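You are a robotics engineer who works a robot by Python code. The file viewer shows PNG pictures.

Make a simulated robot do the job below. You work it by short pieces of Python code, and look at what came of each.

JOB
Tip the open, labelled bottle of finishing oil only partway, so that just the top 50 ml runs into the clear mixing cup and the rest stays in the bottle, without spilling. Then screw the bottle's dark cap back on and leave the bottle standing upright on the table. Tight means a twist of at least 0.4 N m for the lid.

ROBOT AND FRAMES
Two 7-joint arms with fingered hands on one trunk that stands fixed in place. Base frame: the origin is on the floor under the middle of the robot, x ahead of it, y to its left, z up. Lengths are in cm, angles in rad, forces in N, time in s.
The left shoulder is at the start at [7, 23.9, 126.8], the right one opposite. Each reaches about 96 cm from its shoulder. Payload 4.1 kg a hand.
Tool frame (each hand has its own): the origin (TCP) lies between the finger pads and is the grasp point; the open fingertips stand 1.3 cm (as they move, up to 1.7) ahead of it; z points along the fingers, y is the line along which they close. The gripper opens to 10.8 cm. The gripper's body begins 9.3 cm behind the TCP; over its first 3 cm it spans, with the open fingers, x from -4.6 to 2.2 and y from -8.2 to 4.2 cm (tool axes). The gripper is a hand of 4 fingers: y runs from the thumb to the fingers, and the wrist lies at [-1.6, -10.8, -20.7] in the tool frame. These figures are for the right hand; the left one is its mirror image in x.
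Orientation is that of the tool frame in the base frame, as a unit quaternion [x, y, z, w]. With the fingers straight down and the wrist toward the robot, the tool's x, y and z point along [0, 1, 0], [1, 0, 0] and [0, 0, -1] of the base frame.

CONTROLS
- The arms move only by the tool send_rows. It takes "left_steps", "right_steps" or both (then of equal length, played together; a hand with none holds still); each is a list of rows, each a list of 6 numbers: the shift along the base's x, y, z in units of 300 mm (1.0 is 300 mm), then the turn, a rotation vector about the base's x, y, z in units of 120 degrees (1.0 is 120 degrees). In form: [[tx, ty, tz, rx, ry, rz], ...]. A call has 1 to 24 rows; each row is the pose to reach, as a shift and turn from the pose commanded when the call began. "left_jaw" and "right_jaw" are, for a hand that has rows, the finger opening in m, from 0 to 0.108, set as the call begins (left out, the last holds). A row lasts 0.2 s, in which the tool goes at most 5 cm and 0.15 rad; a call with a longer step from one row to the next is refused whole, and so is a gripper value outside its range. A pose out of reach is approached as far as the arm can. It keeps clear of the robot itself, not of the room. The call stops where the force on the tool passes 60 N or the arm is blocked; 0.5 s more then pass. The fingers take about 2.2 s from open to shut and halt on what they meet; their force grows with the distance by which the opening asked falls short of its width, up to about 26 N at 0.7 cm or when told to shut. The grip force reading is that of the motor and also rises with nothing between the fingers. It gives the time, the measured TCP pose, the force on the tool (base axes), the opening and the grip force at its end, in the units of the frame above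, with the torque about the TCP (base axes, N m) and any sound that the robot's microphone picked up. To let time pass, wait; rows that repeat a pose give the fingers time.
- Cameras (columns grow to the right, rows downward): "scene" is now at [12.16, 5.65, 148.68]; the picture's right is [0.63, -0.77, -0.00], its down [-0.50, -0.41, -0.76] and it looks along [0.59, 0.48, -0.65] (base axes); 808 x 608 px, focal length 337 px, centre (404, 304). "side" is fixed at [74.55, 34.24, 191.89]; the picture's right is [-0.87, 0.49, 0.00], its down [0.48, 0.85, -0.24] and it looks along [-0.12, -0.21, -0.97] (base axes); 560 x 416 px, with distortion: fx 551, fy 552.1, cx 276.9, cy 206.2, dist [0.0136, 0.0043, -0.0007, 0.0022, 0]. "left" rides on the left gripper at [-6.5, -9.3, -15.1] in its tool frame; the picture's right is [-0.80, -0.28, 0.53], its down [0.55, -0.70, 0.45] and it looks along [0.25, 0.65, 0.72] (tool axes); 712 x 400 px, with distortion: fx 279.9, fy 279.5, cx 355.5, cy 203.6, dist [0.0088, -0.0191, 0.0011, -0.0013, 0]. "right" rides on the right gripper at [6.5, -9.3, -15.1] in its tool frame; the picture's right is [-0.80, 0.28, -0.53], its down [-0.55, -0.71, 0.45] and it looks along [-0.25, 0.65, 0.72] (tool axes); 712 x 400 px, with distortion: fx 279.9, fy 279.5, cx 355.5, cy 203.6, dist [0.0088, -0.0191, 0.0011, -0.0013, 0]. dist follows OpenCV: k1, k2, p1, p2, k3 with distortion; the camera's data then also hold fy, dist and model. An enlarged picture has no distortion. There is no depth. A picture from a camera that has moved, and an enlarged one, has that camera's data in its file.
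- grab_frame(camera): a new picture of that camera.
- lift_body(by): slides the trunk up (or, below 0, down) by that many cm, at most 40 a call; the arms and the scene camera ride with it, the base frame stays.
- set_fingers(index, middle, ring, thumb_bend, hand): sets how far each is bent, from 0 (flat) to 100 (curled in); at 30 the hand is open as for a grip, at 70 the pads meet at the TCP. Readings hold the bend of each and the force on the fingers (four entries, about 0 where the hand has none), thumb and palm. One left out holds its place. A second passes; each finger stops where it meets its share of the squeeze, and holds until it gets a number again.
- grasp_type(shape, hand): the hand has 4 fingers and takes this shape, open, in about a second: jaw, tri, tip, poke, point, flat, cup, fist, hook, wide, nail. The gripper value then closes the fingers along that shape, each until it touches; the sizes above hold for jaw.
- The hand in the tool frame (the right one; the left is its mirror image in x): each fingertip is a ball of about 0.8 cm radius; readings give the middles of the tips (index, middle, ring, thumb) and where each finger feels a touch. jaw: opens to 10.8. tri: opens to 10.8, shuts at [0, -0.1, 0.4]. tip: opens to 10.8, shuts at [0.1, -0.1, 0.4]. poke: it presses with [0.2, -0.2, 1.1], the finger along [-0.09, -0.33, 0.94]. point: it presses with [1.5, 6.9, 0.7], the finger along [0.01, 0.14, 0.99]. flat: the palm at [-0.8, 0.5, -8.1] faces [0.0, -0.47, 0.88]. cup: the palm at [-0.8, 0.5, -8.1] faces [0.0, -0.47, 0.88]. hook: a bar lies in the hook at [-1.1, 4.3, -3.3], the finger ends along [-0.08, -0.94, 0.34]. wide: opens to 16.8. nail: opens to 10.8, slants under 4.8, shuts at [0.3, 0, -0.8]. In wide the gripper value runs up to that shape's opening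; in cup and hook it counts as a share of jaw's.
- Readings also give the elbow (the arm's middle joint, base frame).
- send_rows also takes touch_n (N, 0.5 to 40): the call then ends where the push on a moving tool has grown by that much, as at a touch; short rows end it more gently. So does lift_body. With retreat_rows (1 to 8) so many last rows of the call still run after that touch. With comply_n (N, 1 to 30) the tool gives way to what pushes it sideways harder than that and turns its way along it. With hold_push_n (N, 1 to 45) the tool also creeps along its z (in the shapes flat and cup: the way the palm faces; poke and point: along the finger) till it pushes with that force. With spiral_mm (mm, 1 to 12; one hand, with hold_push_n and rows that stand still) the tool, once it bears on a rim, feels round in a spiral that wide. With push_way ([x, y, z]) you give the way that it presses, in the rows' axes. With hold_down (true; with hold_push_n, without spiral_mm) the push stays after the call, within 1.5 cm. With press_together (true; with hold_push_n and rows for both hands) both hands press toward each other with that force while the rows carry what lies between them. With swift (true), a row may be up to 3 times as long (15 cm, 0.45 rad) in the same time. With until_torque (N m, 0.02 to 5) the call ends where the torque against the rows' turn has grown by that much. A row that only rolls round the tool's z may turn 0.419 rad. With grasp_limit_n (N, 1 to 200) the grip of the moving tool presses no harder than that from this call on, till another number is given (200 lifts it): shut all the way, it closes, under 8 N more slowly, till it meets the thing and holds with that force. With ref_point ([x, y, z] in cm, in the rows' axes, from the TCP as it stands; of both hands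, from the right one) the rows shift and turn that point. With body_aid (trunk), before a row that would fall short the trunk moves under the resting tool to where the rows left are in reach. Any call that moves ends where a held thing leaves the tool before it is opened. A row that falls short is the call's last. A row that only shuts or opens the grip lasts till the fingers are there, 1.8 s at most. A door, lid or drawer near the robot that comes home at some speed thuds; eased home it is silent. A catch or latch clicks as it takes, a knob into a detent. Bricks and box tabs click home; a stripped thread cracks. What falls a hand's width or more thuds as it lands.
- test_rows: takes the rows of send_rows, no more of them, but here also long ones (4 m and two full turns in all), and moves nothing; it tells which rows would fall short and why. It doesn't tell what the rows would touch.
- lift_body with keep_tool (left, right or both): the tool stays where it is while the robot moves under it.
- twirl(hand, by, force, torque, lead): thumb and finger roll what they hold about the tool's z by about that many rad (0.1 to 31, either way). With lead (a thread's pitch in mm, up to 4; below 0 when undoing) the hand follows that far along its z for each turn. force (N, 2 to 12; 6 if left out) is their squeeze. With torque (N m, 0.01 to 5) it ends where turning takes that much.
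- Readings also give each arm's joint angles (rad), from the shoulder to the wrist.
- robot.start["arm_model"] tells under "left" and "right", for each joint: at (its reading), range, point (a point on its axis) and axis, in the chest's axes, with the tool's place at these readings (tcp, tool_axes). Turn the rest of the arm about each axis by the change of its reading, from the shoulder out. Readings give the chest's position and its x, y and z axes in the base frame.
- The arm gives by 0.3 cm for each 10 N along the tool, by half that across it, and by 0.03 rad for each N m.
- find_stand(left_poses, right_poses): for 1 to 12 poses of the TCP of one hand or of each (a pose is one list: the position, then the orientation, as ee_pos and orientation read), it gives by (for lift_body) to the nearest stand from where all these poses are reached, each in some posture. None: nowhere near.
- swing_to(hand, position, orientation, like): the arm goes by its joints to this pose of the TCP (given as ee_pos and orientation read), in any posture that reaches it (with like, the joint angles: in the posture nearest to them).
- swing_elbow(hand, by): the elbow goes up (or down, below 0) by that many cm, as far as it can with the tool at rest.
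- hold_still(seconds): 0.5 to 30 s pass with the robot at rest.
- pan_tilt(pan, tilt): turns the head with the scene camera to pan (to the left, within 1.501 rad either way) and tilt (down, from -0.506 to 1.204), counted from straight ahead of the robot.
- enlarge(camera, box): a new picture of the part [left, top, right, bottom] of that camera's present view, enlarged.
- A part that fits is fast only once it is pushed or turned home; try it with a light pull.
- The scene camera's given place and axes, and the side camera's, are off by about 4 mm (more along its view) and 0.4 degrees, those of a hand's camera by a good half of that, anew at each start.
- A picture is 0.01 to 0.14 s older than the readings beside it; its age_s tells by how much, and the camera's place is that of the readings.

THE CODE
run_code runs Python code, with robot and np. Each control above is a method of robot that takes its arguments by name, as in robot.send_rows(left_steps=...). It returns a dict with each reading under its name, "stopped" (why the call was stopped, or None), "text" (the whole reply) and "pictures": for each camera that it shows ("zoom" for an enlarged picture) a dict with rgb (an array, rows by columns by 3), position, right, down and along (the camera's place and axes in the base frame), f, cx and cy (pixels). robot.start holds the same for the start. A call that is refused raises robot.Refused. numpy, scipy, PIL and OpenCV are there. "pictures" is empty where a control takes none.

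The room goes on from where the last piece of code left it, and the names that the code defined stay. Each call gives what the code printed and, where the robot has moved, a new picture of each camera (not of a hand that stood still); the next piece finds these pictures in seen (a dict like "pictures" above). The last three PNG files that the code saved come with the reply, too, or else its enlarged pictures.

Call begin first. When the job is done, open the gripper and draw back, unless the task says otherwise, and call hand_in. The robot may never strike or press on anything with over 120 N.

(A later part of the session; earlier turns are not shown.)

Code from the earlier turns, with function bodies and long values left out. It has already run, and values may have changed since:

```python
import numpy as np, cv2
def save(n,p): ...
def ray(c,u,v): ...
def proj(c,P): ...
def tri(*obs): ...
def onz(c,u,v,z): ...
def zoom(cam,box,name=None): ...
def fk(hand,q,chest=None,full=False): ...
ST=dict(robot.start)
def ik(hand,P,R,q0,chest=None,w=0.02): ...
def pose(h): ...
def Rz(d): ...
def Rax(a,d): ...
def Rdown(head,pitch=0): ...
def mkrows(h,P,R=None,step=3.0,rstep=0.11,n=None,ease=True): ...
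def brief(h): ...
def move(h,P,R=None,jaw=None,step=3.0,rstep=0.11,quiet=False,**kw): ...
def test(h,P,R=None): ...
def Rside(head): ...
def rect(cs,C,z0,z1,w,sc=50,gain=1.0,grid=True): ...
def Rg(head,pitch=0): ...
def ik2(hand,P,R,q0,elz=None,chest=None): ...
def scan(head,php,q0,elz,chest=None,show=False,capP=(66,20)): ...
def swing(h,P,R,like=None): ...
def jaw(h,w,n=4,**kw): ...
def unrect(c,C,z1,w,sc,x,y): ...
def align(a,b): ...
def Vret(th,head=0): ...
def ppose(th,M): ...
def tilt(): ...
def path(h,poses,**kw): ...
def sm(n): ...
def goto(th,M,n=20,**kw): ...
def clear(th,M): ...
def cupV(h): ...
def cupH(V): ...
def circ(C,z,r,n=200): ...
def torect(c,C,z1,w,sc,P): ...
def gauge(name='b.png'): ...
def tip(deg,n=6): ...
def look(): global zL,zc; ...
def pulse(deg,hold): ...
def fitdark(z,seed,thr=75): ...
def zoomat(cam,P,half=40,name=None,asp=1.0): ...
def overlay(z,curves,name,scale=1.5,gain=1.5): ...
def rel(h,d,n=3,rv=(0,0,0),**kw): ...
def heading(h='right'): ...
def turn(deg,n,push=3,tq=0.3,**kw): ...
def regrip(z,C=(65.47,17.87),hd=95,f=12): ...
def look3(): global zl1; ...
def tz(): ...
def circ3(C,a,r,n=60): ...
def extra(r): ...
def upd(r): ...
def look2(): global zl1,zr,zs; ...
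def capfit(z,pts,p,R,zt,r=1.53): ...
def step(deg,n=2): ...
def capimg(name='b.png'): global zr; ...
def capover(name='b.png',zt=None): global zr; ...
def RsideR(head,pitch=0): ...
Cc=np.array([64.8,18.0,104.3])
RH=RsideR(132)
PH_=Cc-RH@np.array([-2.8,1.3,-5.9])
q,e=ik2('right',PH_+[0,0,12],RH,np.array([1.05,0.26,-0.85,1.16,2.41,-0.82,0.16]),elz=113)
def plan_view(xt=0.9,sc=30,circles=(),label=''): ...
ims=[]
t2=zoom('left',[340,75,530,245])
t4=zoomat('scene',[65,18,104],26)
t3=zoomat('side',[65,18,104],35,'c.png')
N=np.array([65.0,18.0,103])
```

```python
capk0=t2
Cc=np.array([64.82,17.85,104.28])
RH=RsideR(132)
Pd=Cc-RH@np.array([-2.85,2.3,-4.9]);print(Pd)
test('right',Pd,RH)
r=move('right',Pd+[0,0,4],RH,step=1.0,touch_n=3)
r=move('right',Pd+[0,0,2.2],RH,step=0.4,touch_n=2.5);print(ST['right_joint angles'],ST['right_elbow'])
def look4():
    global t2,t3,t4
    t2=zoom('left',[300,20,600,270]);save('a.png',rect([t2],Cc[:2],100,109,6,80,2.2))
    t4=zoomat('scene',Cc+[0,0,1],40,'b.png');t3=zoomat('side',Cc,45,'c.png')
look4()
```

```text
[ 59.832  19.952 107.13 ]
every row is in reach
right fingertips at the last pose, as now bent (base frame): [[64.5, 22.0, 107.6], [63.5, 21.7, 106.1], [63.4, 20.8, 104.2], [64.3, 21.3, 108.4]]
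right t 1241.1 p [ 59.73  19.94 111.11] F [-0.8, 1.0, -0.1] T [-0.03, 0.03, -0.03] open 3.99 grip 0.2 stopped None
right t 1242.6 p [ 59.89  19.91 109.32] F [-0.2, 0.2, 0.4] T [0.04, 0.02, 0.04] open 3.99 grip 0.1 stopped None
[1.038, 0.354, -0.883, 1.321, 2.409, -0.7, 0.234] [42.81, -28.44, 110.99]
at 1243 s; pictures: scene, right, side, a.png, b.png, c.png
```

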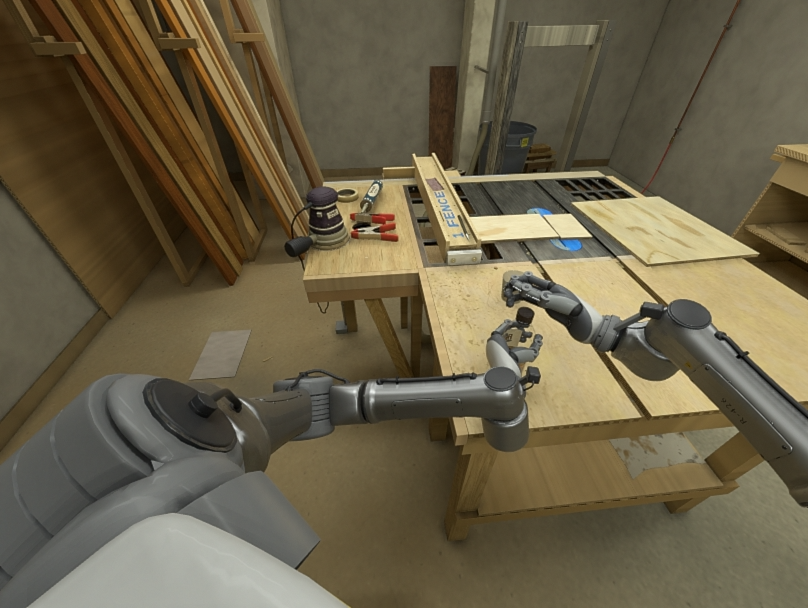

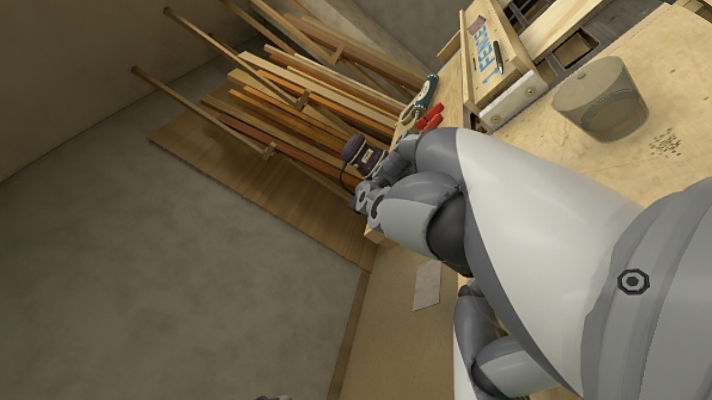

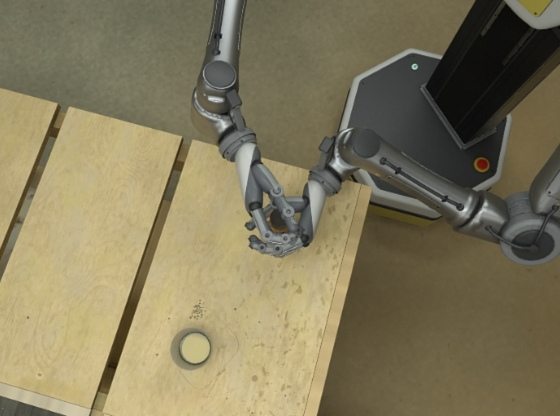

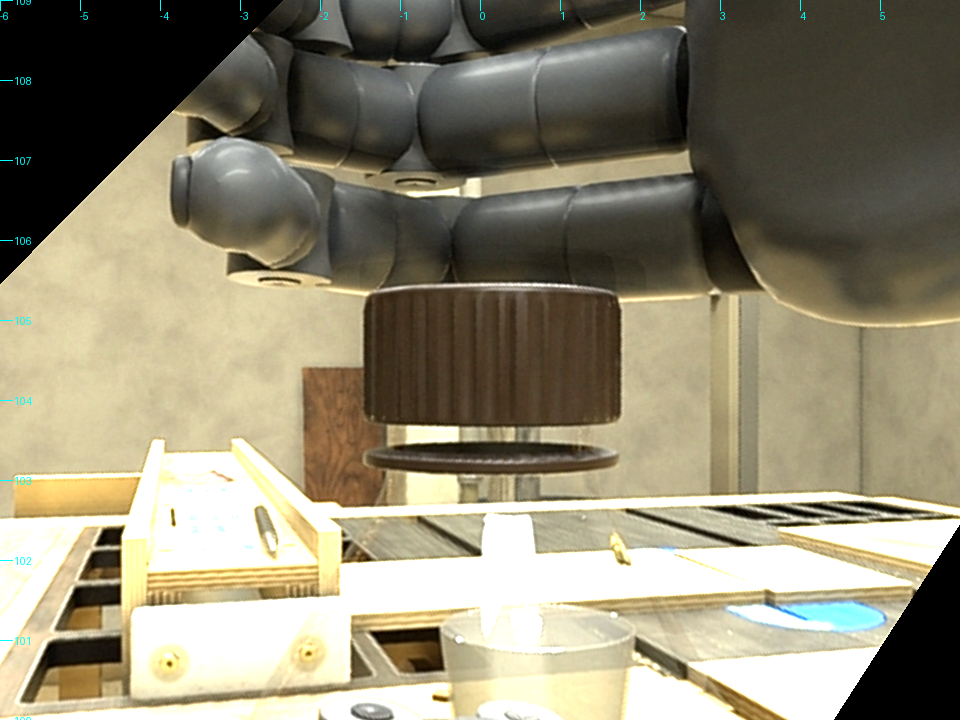

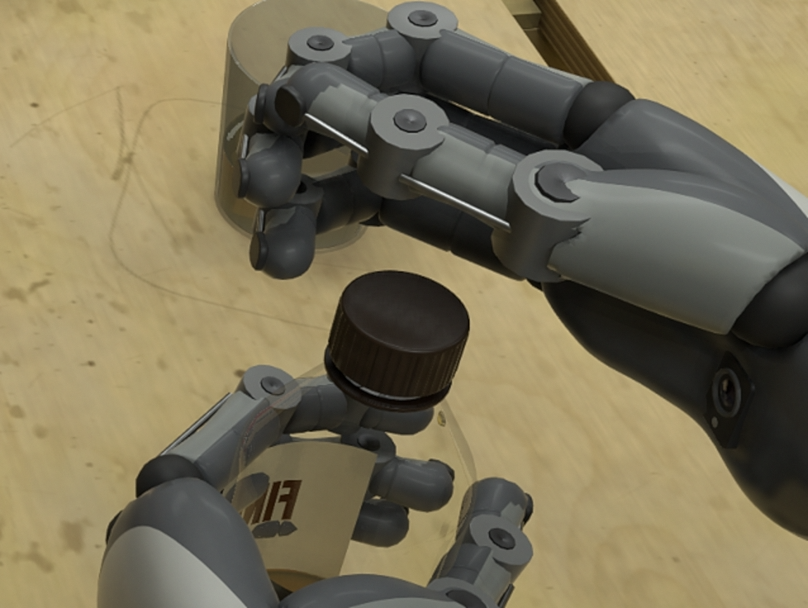

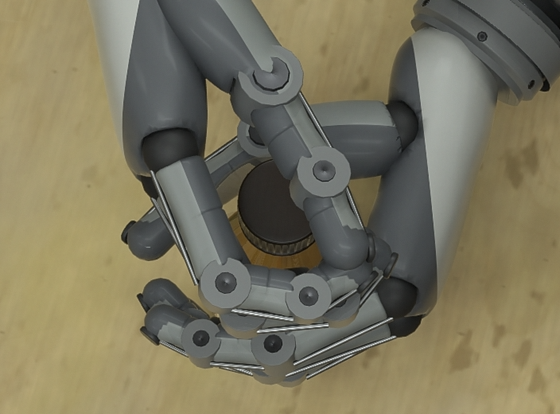

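```python
r=move('right',np.r_[Pd[:2],107.65],RH,step=0.25,touch_n=2.5)
P2=Cc-RH@np.array([-3.37,2.0,-5.8])
r=move('right',P2,RH,step=0.12,touch_n=2.0);print(ST['right_finger forces'])
p,R=pose('right');print('cap in tool',R.T@(Cc-p))
r=jaw('right',0.0,10,grasp_limit_n=3);print(r['right_mean force'],r['left_mean force'],ST.get('right_touch'))
look4()
```

```text
right t 1244.5 p [ 59.85  20.02 107.83] F [-0.3, -0.8, 0.6] T [-0.03, 0.03, 0.0] open 3.99 grip 0.1 stopped None
right t 1246.6 p [ 59.38  20.71 107.56] F [0.4, 1.0, -0.1] T [-0.02, -0.03, -0.01] open 3.99 grip 0.1 stopped None
[0.0, 0.0, 0.0, 0.0, 0.0, 0.1]
cap in tool [-3.304  2.127 -5.752]
right t 1249.5 p [ 59.4   20.7  107.56] F [1.8, 0.6, -0.6] T [0.04, -0.01, 0.06] open 2.43 grip 3.0 stopped None
[46.0, 91.0, 74.0, 78.0] [0.0, 0.0, 1.3, 0.0, 0.0, 0.0] [[0.51, 4.89, -1.79], [-1.11, 0.26, -5.02], [-3.0, 1.67, -2.7], [1.16, 4.35, -2.16]]
[0.76, 0.28, -0.01] [-0.3, -0.14, 6.23] [None, None, [-3.27, 3.47, -6.37], None]
at 1249 s; pictures: scene, right, side, a.png, b.png, c.png
```

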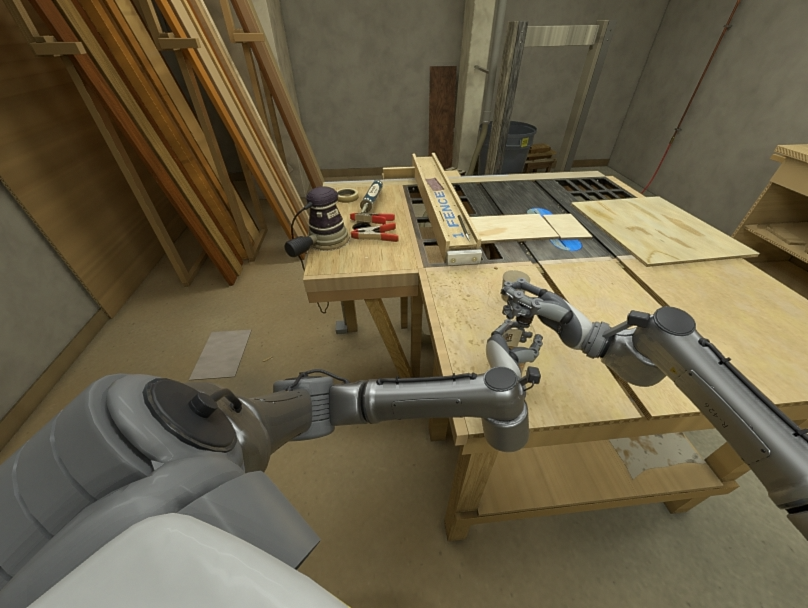

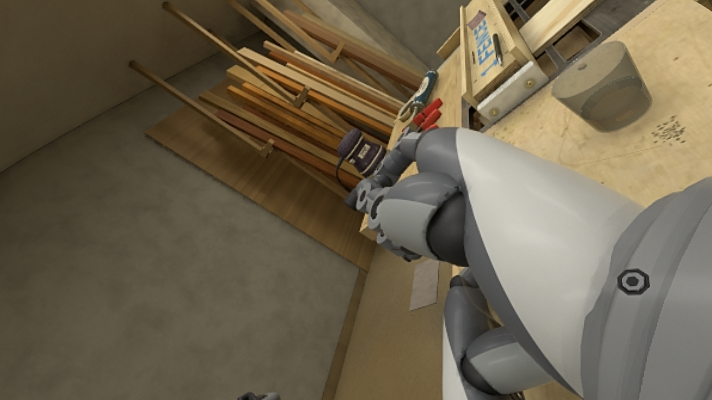

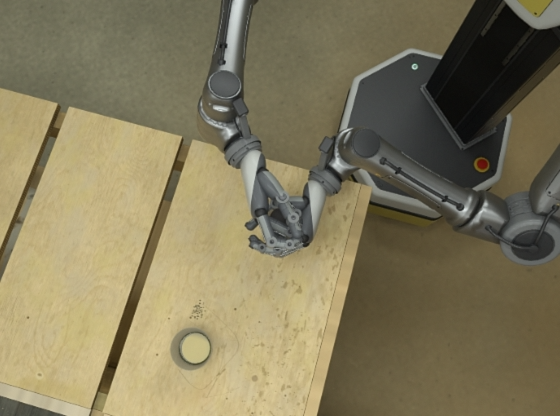

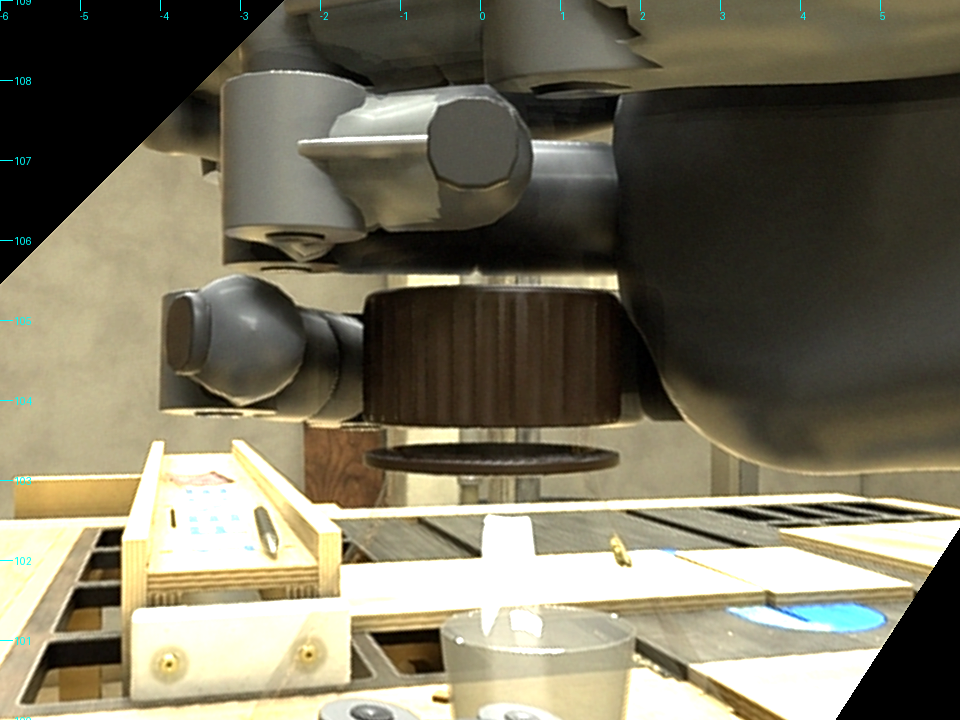

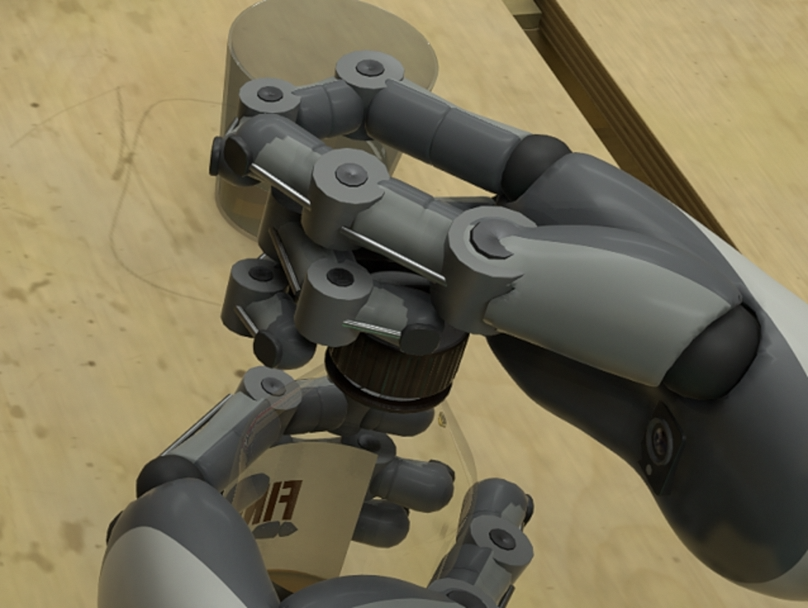

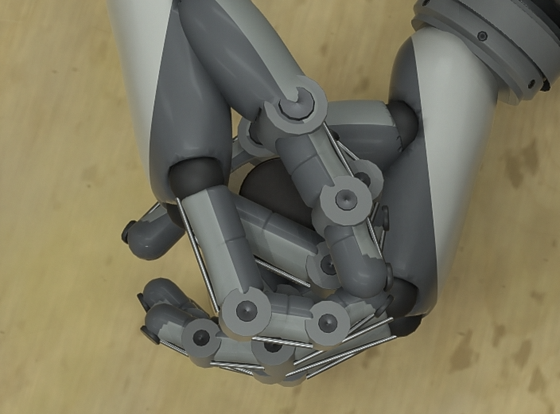

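```python
def st():
    p,R=pose('right');F=np.array(ST.get('right_mean force',ST['right_wrist_force']))
    print('  cap',(R.T@(Cc-p)).round(2),'Ftool',(R.T@F).round(1),'ff',ST['right_finger forces'],'g',ST['right_gripper_force'],'bend',ST['right_bend'],'tip',ST['right_fingertips'][2],'touch',r.get('right_touch'))
def nudge(dy,dz,dx=0,wait=4,**kw):
    global r
    p,R=pose('right');d=R@np.array([dx,dy,dz])/30
    rows=[list(np.r_[d*s,0,0,0]) for s in [0.5,1]+[1]*wait]
    r=upd(robot.send_rows(right_steps=rows,**kw));st()
for i in range(3): nudge(0.17,0.04)
look4()
```

```text
cap [-3.24  1.9  -5.78] Ftool [ 0.   0.2 -0.2] ff [0.0, 0.0, 0.4, 0.1, 0.1, 0.0] g 2.6 bend [46.0, 91.0, 74.0, 78.0] tip [-3.0, 1.67, -2.7] touch None
  cap [-3.28  1.91 -5.91] Ftool [-1.2 -0.   0.4] ff [0.0, 0.0, 0.1, 0.0, 0.0, 0.0] g 3.1 bend [45.0, 91.0, 74.0, 78.0] tip [-3.0, 1.67, -2.7] touch None
  cap [-3.3   1.54 -5.94] Ftool [0. 0. 0.] ff [0.0, 0.0, 0.0, 0.1, 0.1, 0.1] g 2.7 bend [45.0, 91.0, 74.0, 78.0] tip [-3.0, 1.67, -2.7] touch None
at 1258 s; pictures: scene, right, side, a.png, b.png, c.png
```

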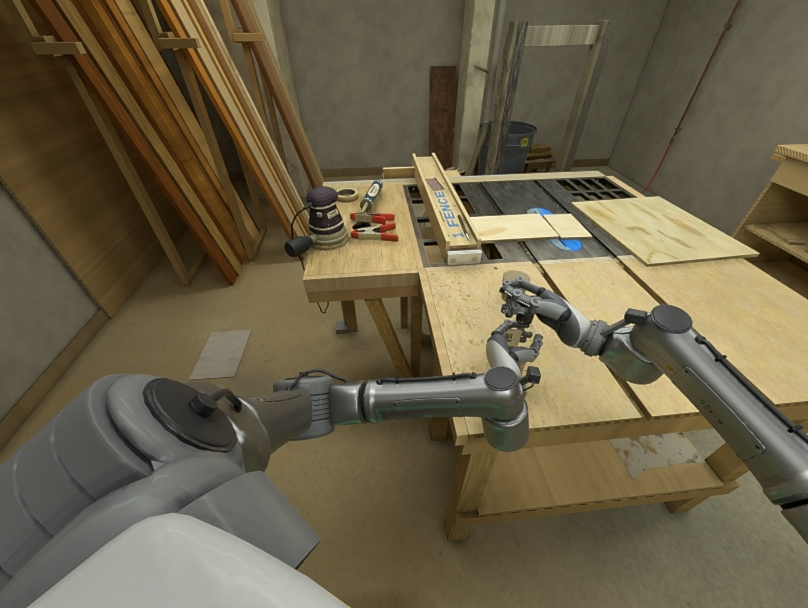

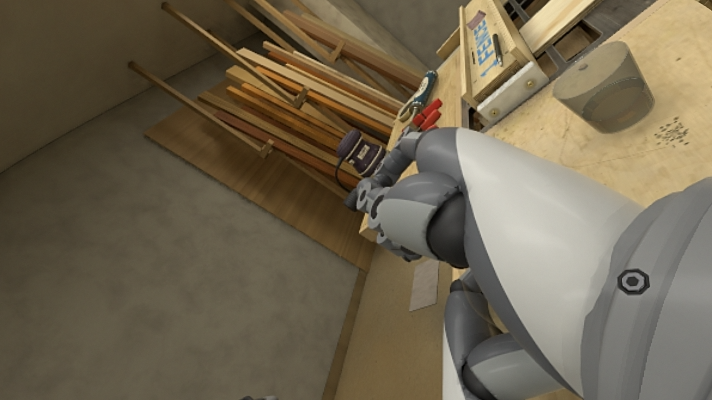

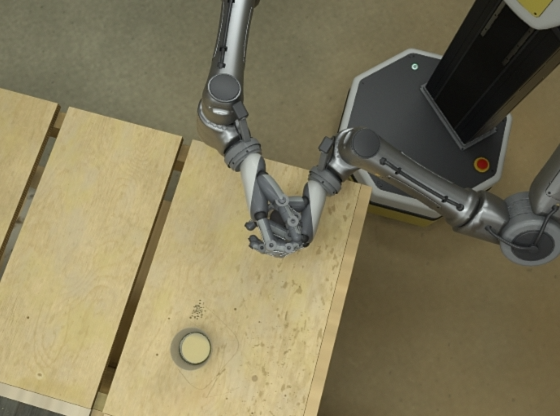

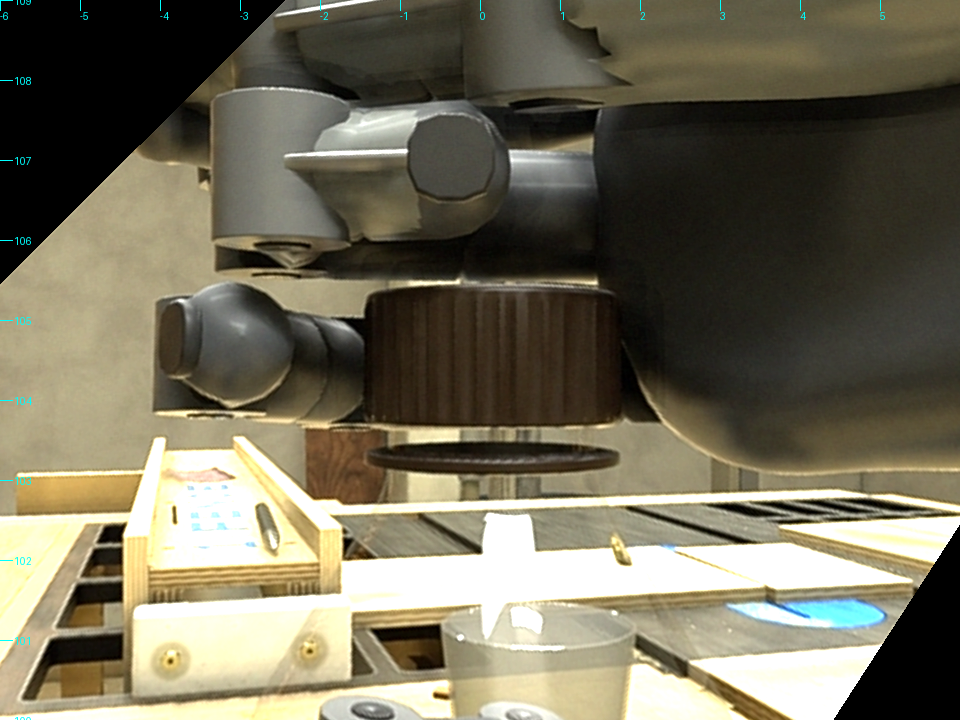

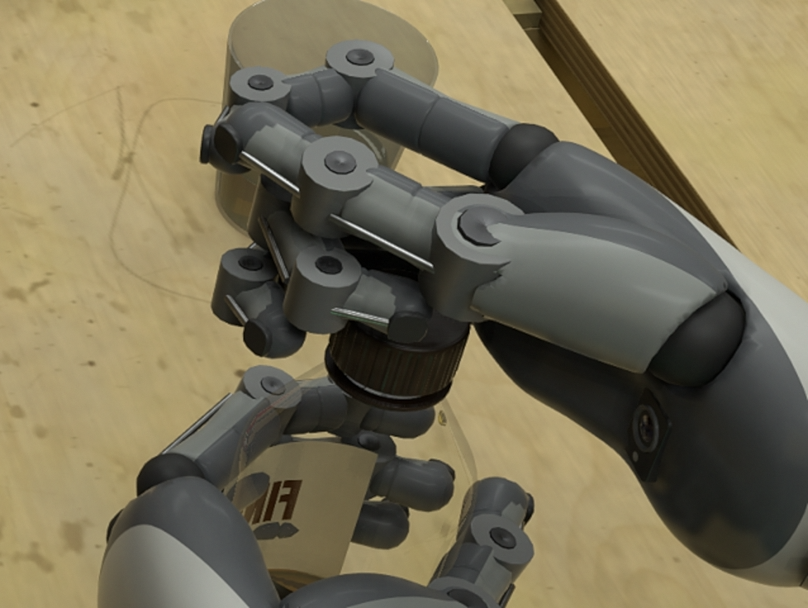

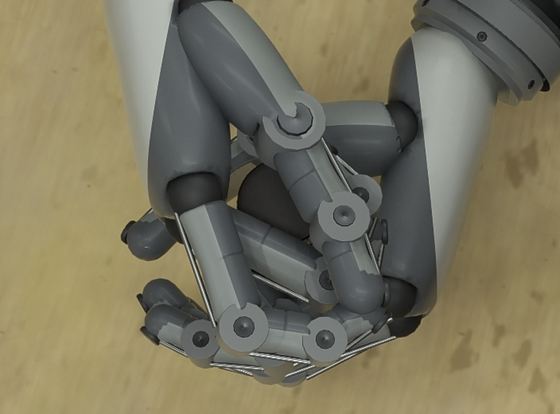

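```python
r=jaw('right',0.0,10,grasp_limit_n=8);st();print(r['left_mean force'])
look4()
```

```text
right t 1262.6 p [ 59.7   21.24 107.56] F [-0.2, 0.8, -0.2] T [0.0, -0.03, 0.05] open 2.09 grip 8.0 stopped None
[45.0, 94.0, 79.0, 79.0] [0.0, 0.0, 0.3, 0.0, 0.2, 0.1] [[0.42, 4.86, -1.93], [-1.09, 0.3, -5.49], [-2.87, 0.91, -3.49], [1.14, 4.39, -2.2]]
  cap [-3.3   1.53 -5.93] Ftool [0.1 0.2 0.1] ff [0.0, 0.0, 0.3, 0.0, 0.2, 0.1] g 8.0 bend [45.0, 94.0, 79.0, 79.0] tip [-2.87, 0.91, -3.49] touch [None, None, [-3.32, 3.03, -6.51], None]
[0.03, 0.22, 2.38]
at 1263 s; pictures: scene, right, side, a.png, b.png, c.png
```

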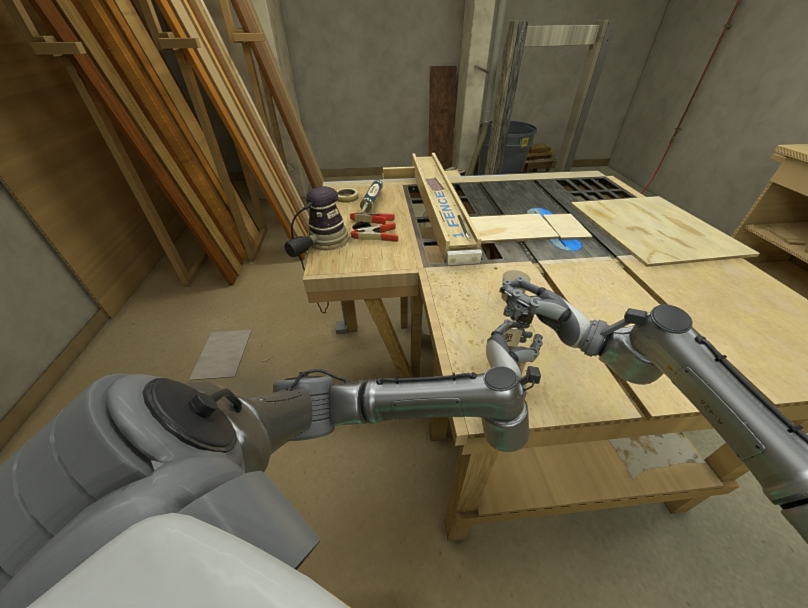

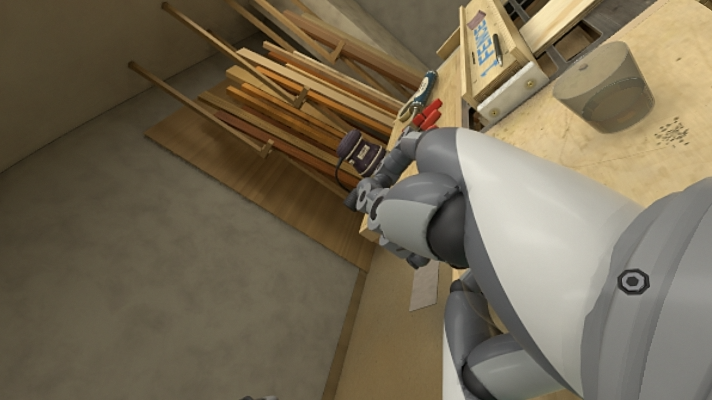

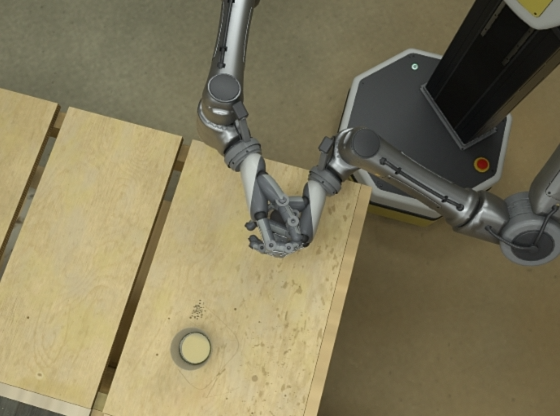

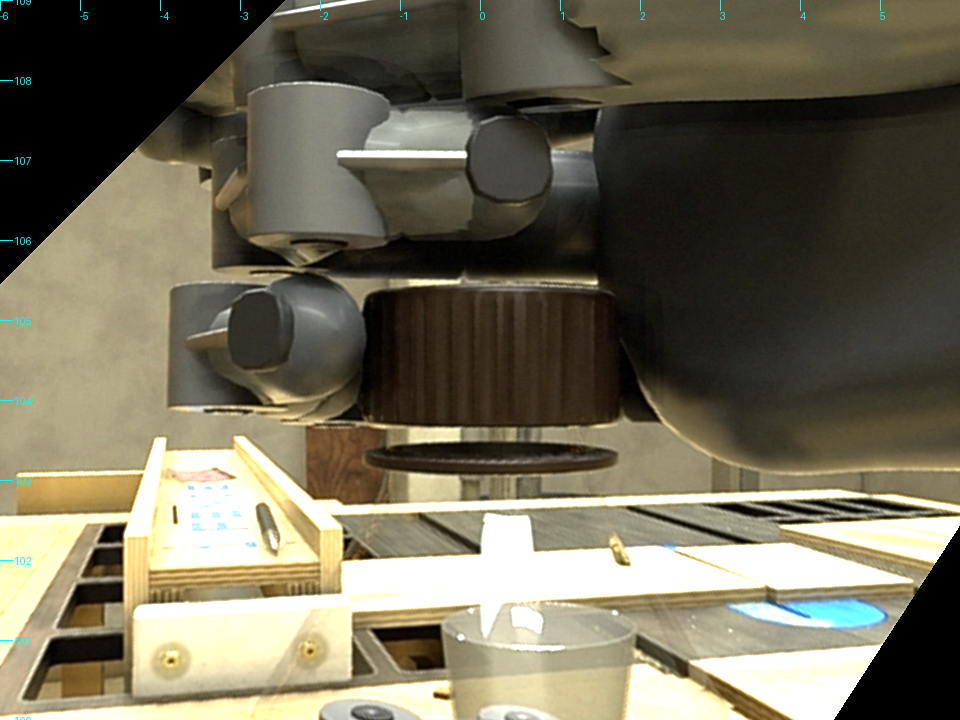

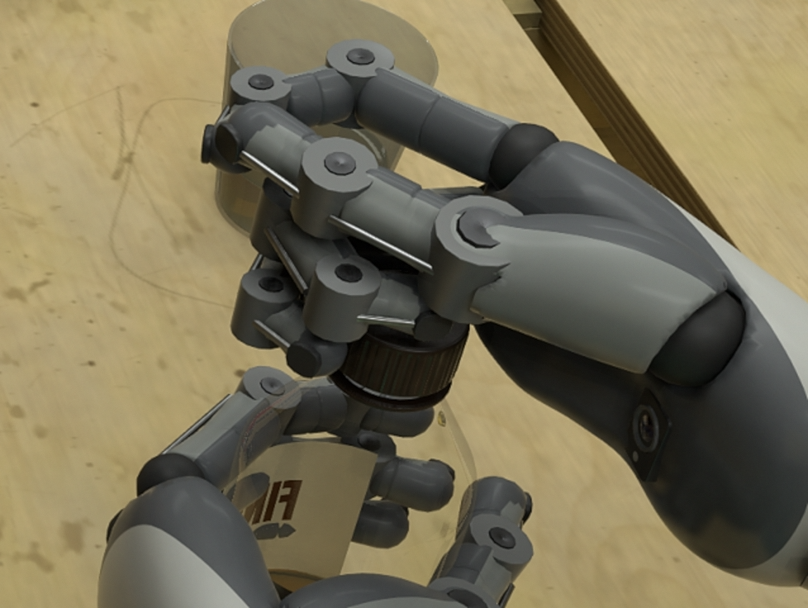

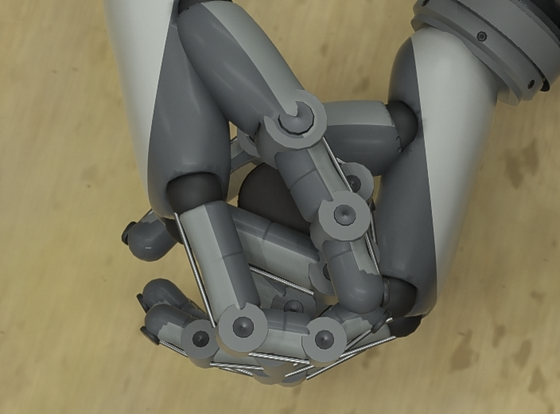

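```python
r=jaw('right',0.0,8,grasp_limit_n=14);st();print(r['left_mean force'])
r=jaw('right',0.0,8,grasp_limit_n=20);st();print(r['left_mean force'])
look4()
```

```text
right t 1264.7 p [ 59.64  21.29 107.6 ] F [0.9, 2.0, 0.8] T [0.07, -0.12, 0.12] open 1.87 grip 13.9 stopped None
[45.0, 100.0, 83.0, 80.0] [0.1, 0.0, 4.8, 0.0, 0.0, 0.0] [[0.53, 4.92, -1.78], [-1.07, 0.19, -6.18], [-2.88, 0.49, -4.11], [1.14, 4.39, -2.2]]
  cap [-3.37  1.52 -6.  ] Ftool [0.3 1.6 0.4] ff [0.1, 0.0, 4.8, 0.0, 0.0, 0.0] g 13.9 bend [45.0, 100.0, 83.0, 80.0] tip [-2.88, 0.49, -4.11] touch [None, None, [-3.35, 3.04, -6.54], None]
[-0.61, -1.3, 2.11]
right t 1266.8 p [ 59.65  21.23 107.55] F [1.8, 2.9, 0.4] T [0.05, -0.07, 0.14] open 1.83 grip 19.8 stopped None
[46.0, 100.0, 83.0, 80.0] [0.0, 0.1, 6.9, 0.0, 0.0, 0.0] [[0.53, 4.92, -1.78], [-1.11, -0.19, -7.1], [-2.94, 0.39, -4.26], [1.14, 4.39, -2.2]]
  cap [-3.31  1.55 -5.96] Ftool [0.2 2.4 1.2] ff [0.0, 0.1, 6.9, 0.0, 0.0, 0.0] g 19.8 bend [46.0, 100.0, 83.0, 80.0] tip [-2.94, 0.39, -4.26] touch [None, None, [-3.2, 2.99, -6.69], None]
[-0.7, -2.64, 2.26]
at 1267 s; pictures: scene, side, a.png, b.png, c.png
```

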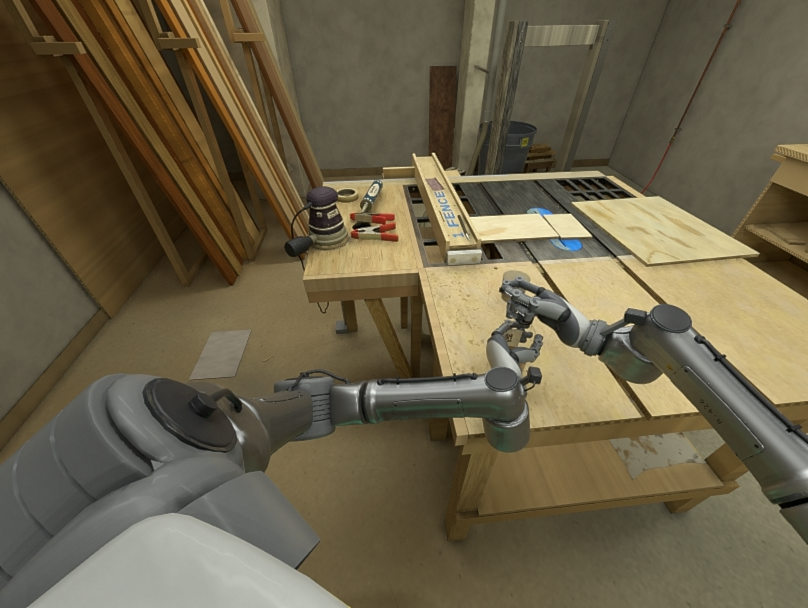

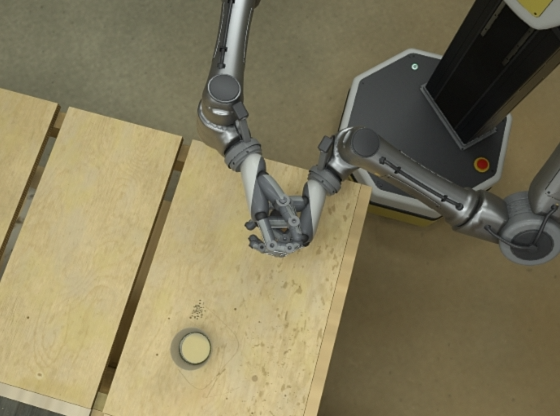

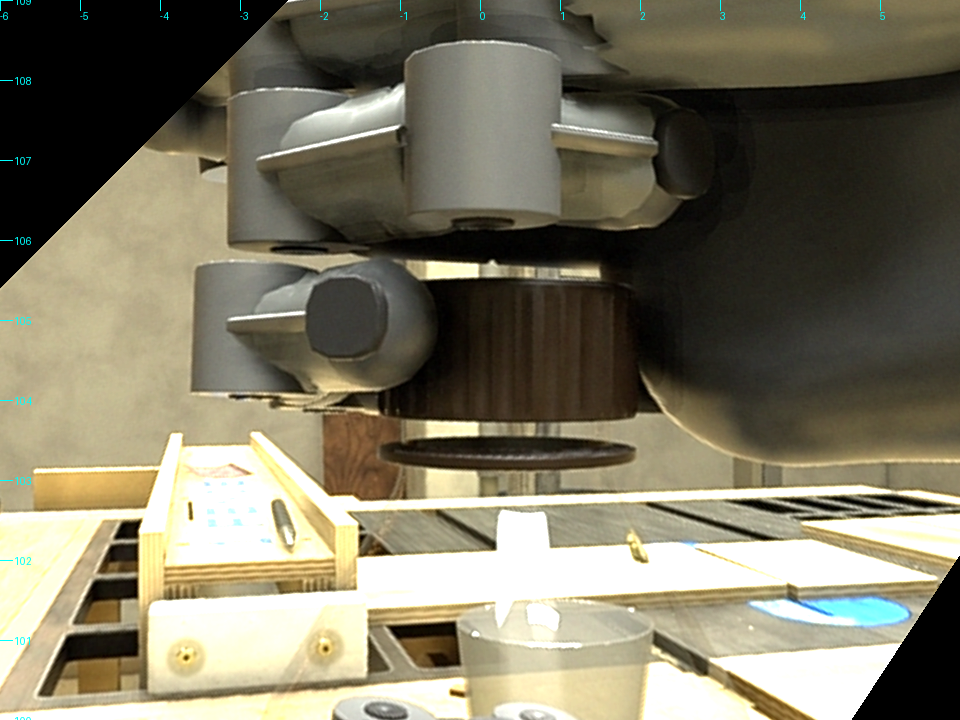

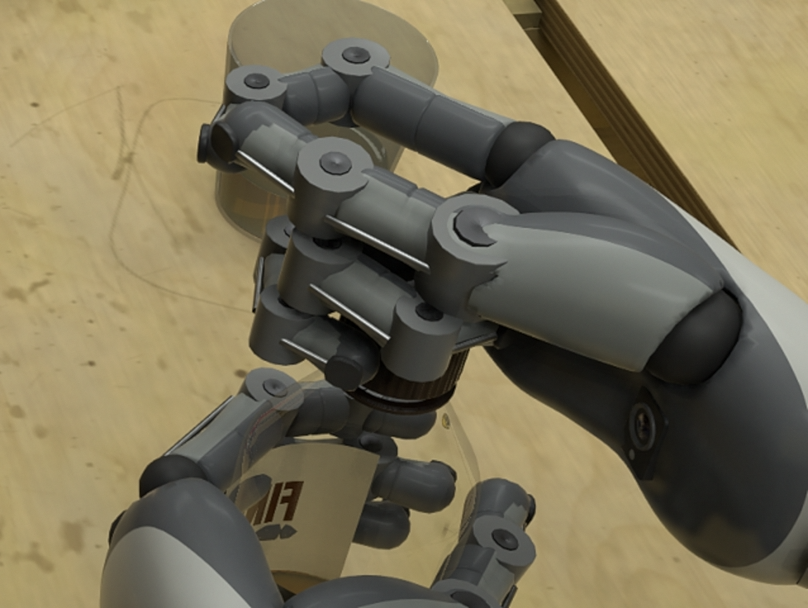

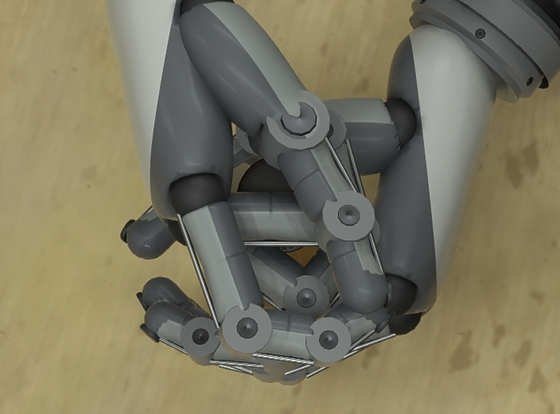

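```python
for i in range(6):
    p,R=pose('right');F=R.T@np.array(r['right_mean force'])
    n=np.hypot(F[1],F[2])
    if n<0.7: break
    d=F[1:]/n*min(0.2,0.08*n)
    nudge(d[0],d[1],wait=6)
look4()
```

```text
cap [-3.2   1.31 -6.13] Ftool [0.6 1.7 1.4] ff [0.0, 0.0, 6.8, 0.0, 0.1, 0.0] g 19.8 bend [46.0, 100.0, 85.0, 80.0] tip [-2.92, 0.2, -4.44] touch [None, None, [-2.92, 0.42, -4.87], None]
  cap [-3.3   1.16 -6.21] Ftool [0.4 1.5 2.3] ff [0.0, 0.0, 6.6, 0.1, 0.0, 0.0] g 20.1 bend [46.0, 100.0, 86.0, 80.0] tip [-2.91, 0.04, -4.62] touch [None, None, [-2.93, 0.21, -4.94], None]
  cap [-3.34  1.07 -6.22] Ftool [0.2 1.4 1.8] ff [0.0, 0.0, 5.6, 0.0, 0.0, 0.1] g 19.7 bend [46.0, 100.0, 87.0, 80.0] tip [-2.91, 0.04, -4.62] touch [None, None, [-2.91, 0.24, -5.12], None]
  cap [-3.33  0.96 -6.52] Ftool [0.2 1.2 1.4] ff [0.0, 0.1, 5.6, 0.0, 0.0, 0.8] g 20.1 bend [46.0, 100.0, 88.0, 80.0] tip [-2.81, -0.25, -4.78] touch [None, None, [-2.91, 0.2, -5.28], None]
  cap [-3.33  0.89 -6.48] Ftool [0.1 0.8 0.8] ff [0.0, 0.1, 6.3, 0.0, 0.0, 1.8] g 20.0 bend [46.0, 100.0, 88.0, 80.0] tip [-2.93, -0.31, -4.88] touch [None, None, [-2.98, 0.04, -5.21], None]
  cap [-3.14  0.97 -6.53] Ftool [0.1 0.4 0.7] ff [0.0, 0.1, 6.5, 0.0, 0.0, 2.2] g 20.3 bend [46.0, 100.0, 89.0, 80.0] tip [-2.9, -0.23, -5.0] touch [None, None, [-2.88, 0.03, -5.37], None]
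at 1280 s; pictures: scene, right, side, a.png, b.png, c.png
```

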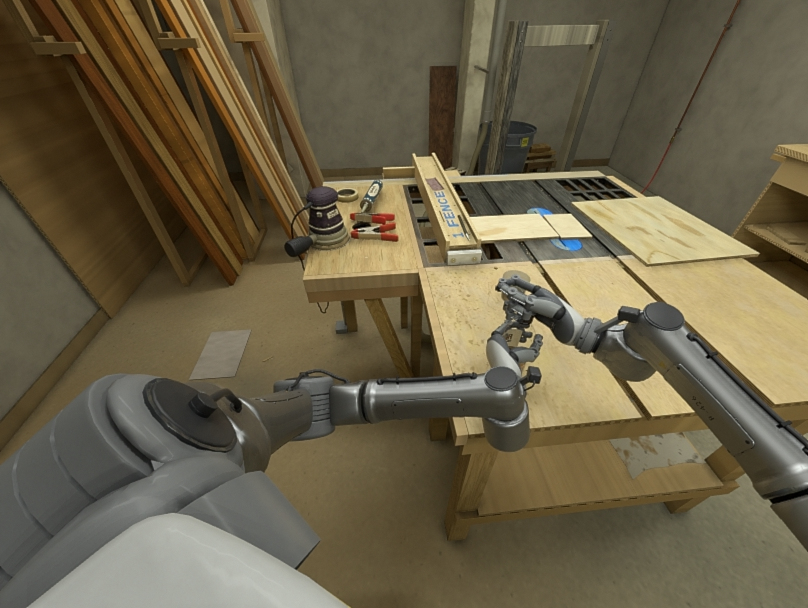

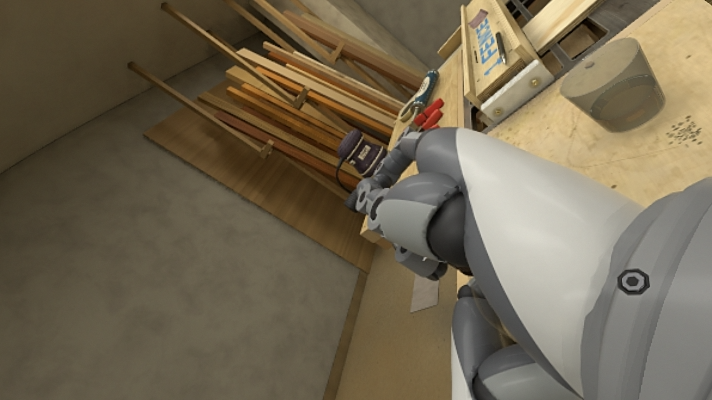

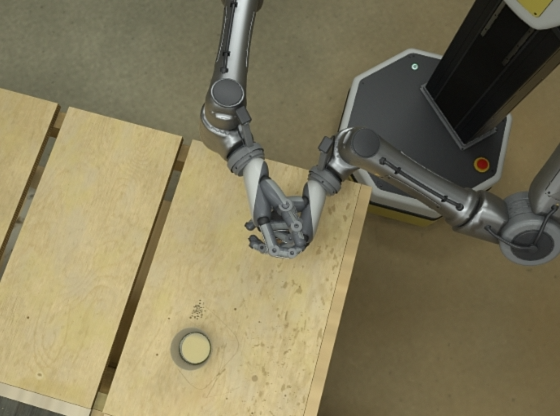

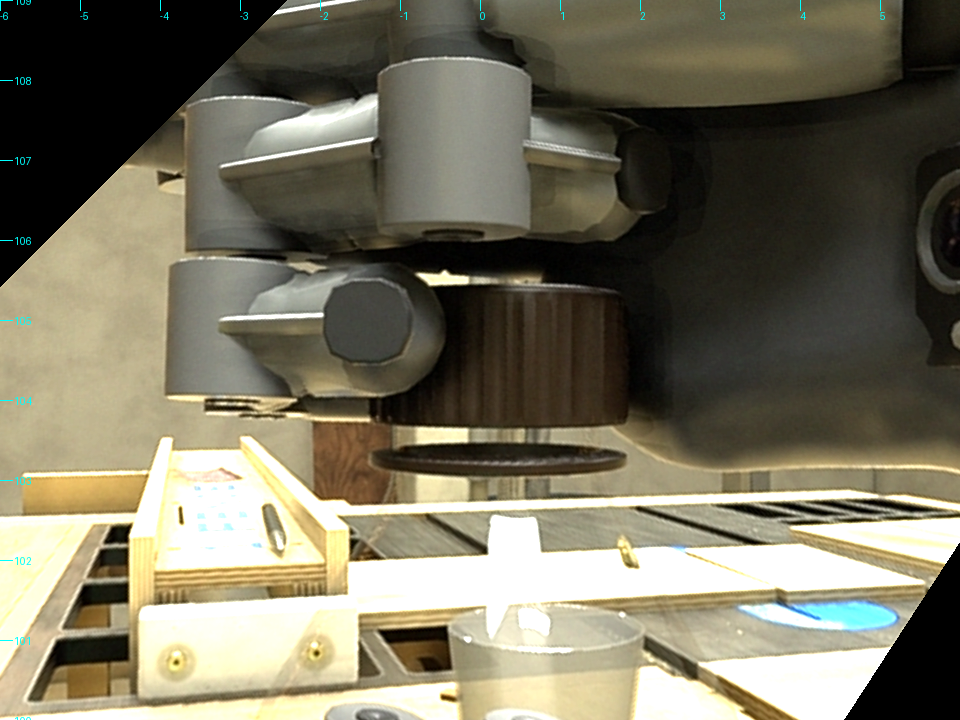

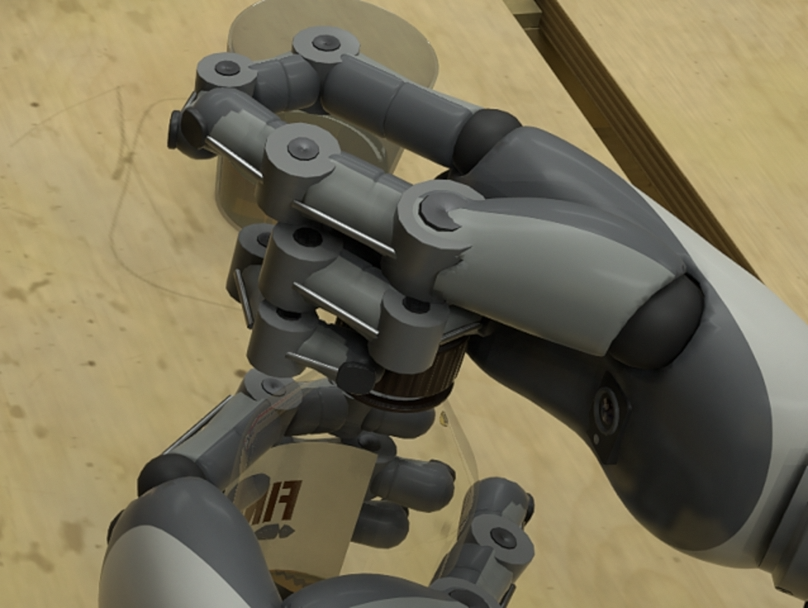

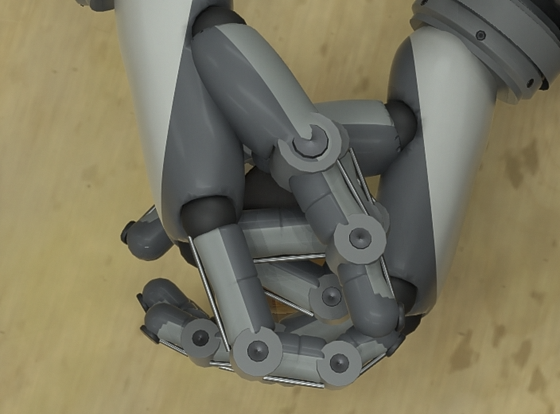

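```python
r=upd(robot.set_fingers(index=38,middle=70,ring=100,hand='right'))
r=upd(robot.hold_still(seconds=2));st()
r=upd(robot.send_rows(right_steps=[[0]*6]*10,grasp_limit_n=200));st()
r=upd(robot.set_fingers(ring=100,hand='right'))
r=upd(robot.hold_still(seconds=3));st();print(r['left_mean force'])
look4()
```

```text
cap [-3.14  0.95 -6.55] Ftool [-0.   1.9  1. ] ff [0.0, 0.1, 7.7, 0.0, 0.1, 1.6] g 4.9 bend [36.0, 82.0, 90.0, 79.0] tip [-2.89, -0.67, -5.14] touch [None, None, [-3.25, 2.43, -6.65], None]
  cap [-3.14  0.95 -6.53] Ftool [0.1 1.7 0.8] ff [0.0, 0.1, 7.6, 0.0, 0.0, 1.6] g 4.4 bend [35.0, 70.0, 90.0, 78.0] tip [-2.89, -0.67, -5.14] touch [None, None, [-3.25, 2.53, -6.61], None]
  cap [-3.14  0.93 -6.59] Ftool [-0.1  3.   1.7] ff [0.1, 0.0, 16.4, 0.1, 0.0, 4.9] g 10.1 bend [35.0, 70.0, 92.0, 78.0] tip [-2.72, -0.75, -5.51] touch [None, None, [-2.67, -0.39, -5.79], None]
[-0.9, -3.2, 2.43]
at 1290 s; pictures: scene, right, side, a.png, b.png, c.png
```

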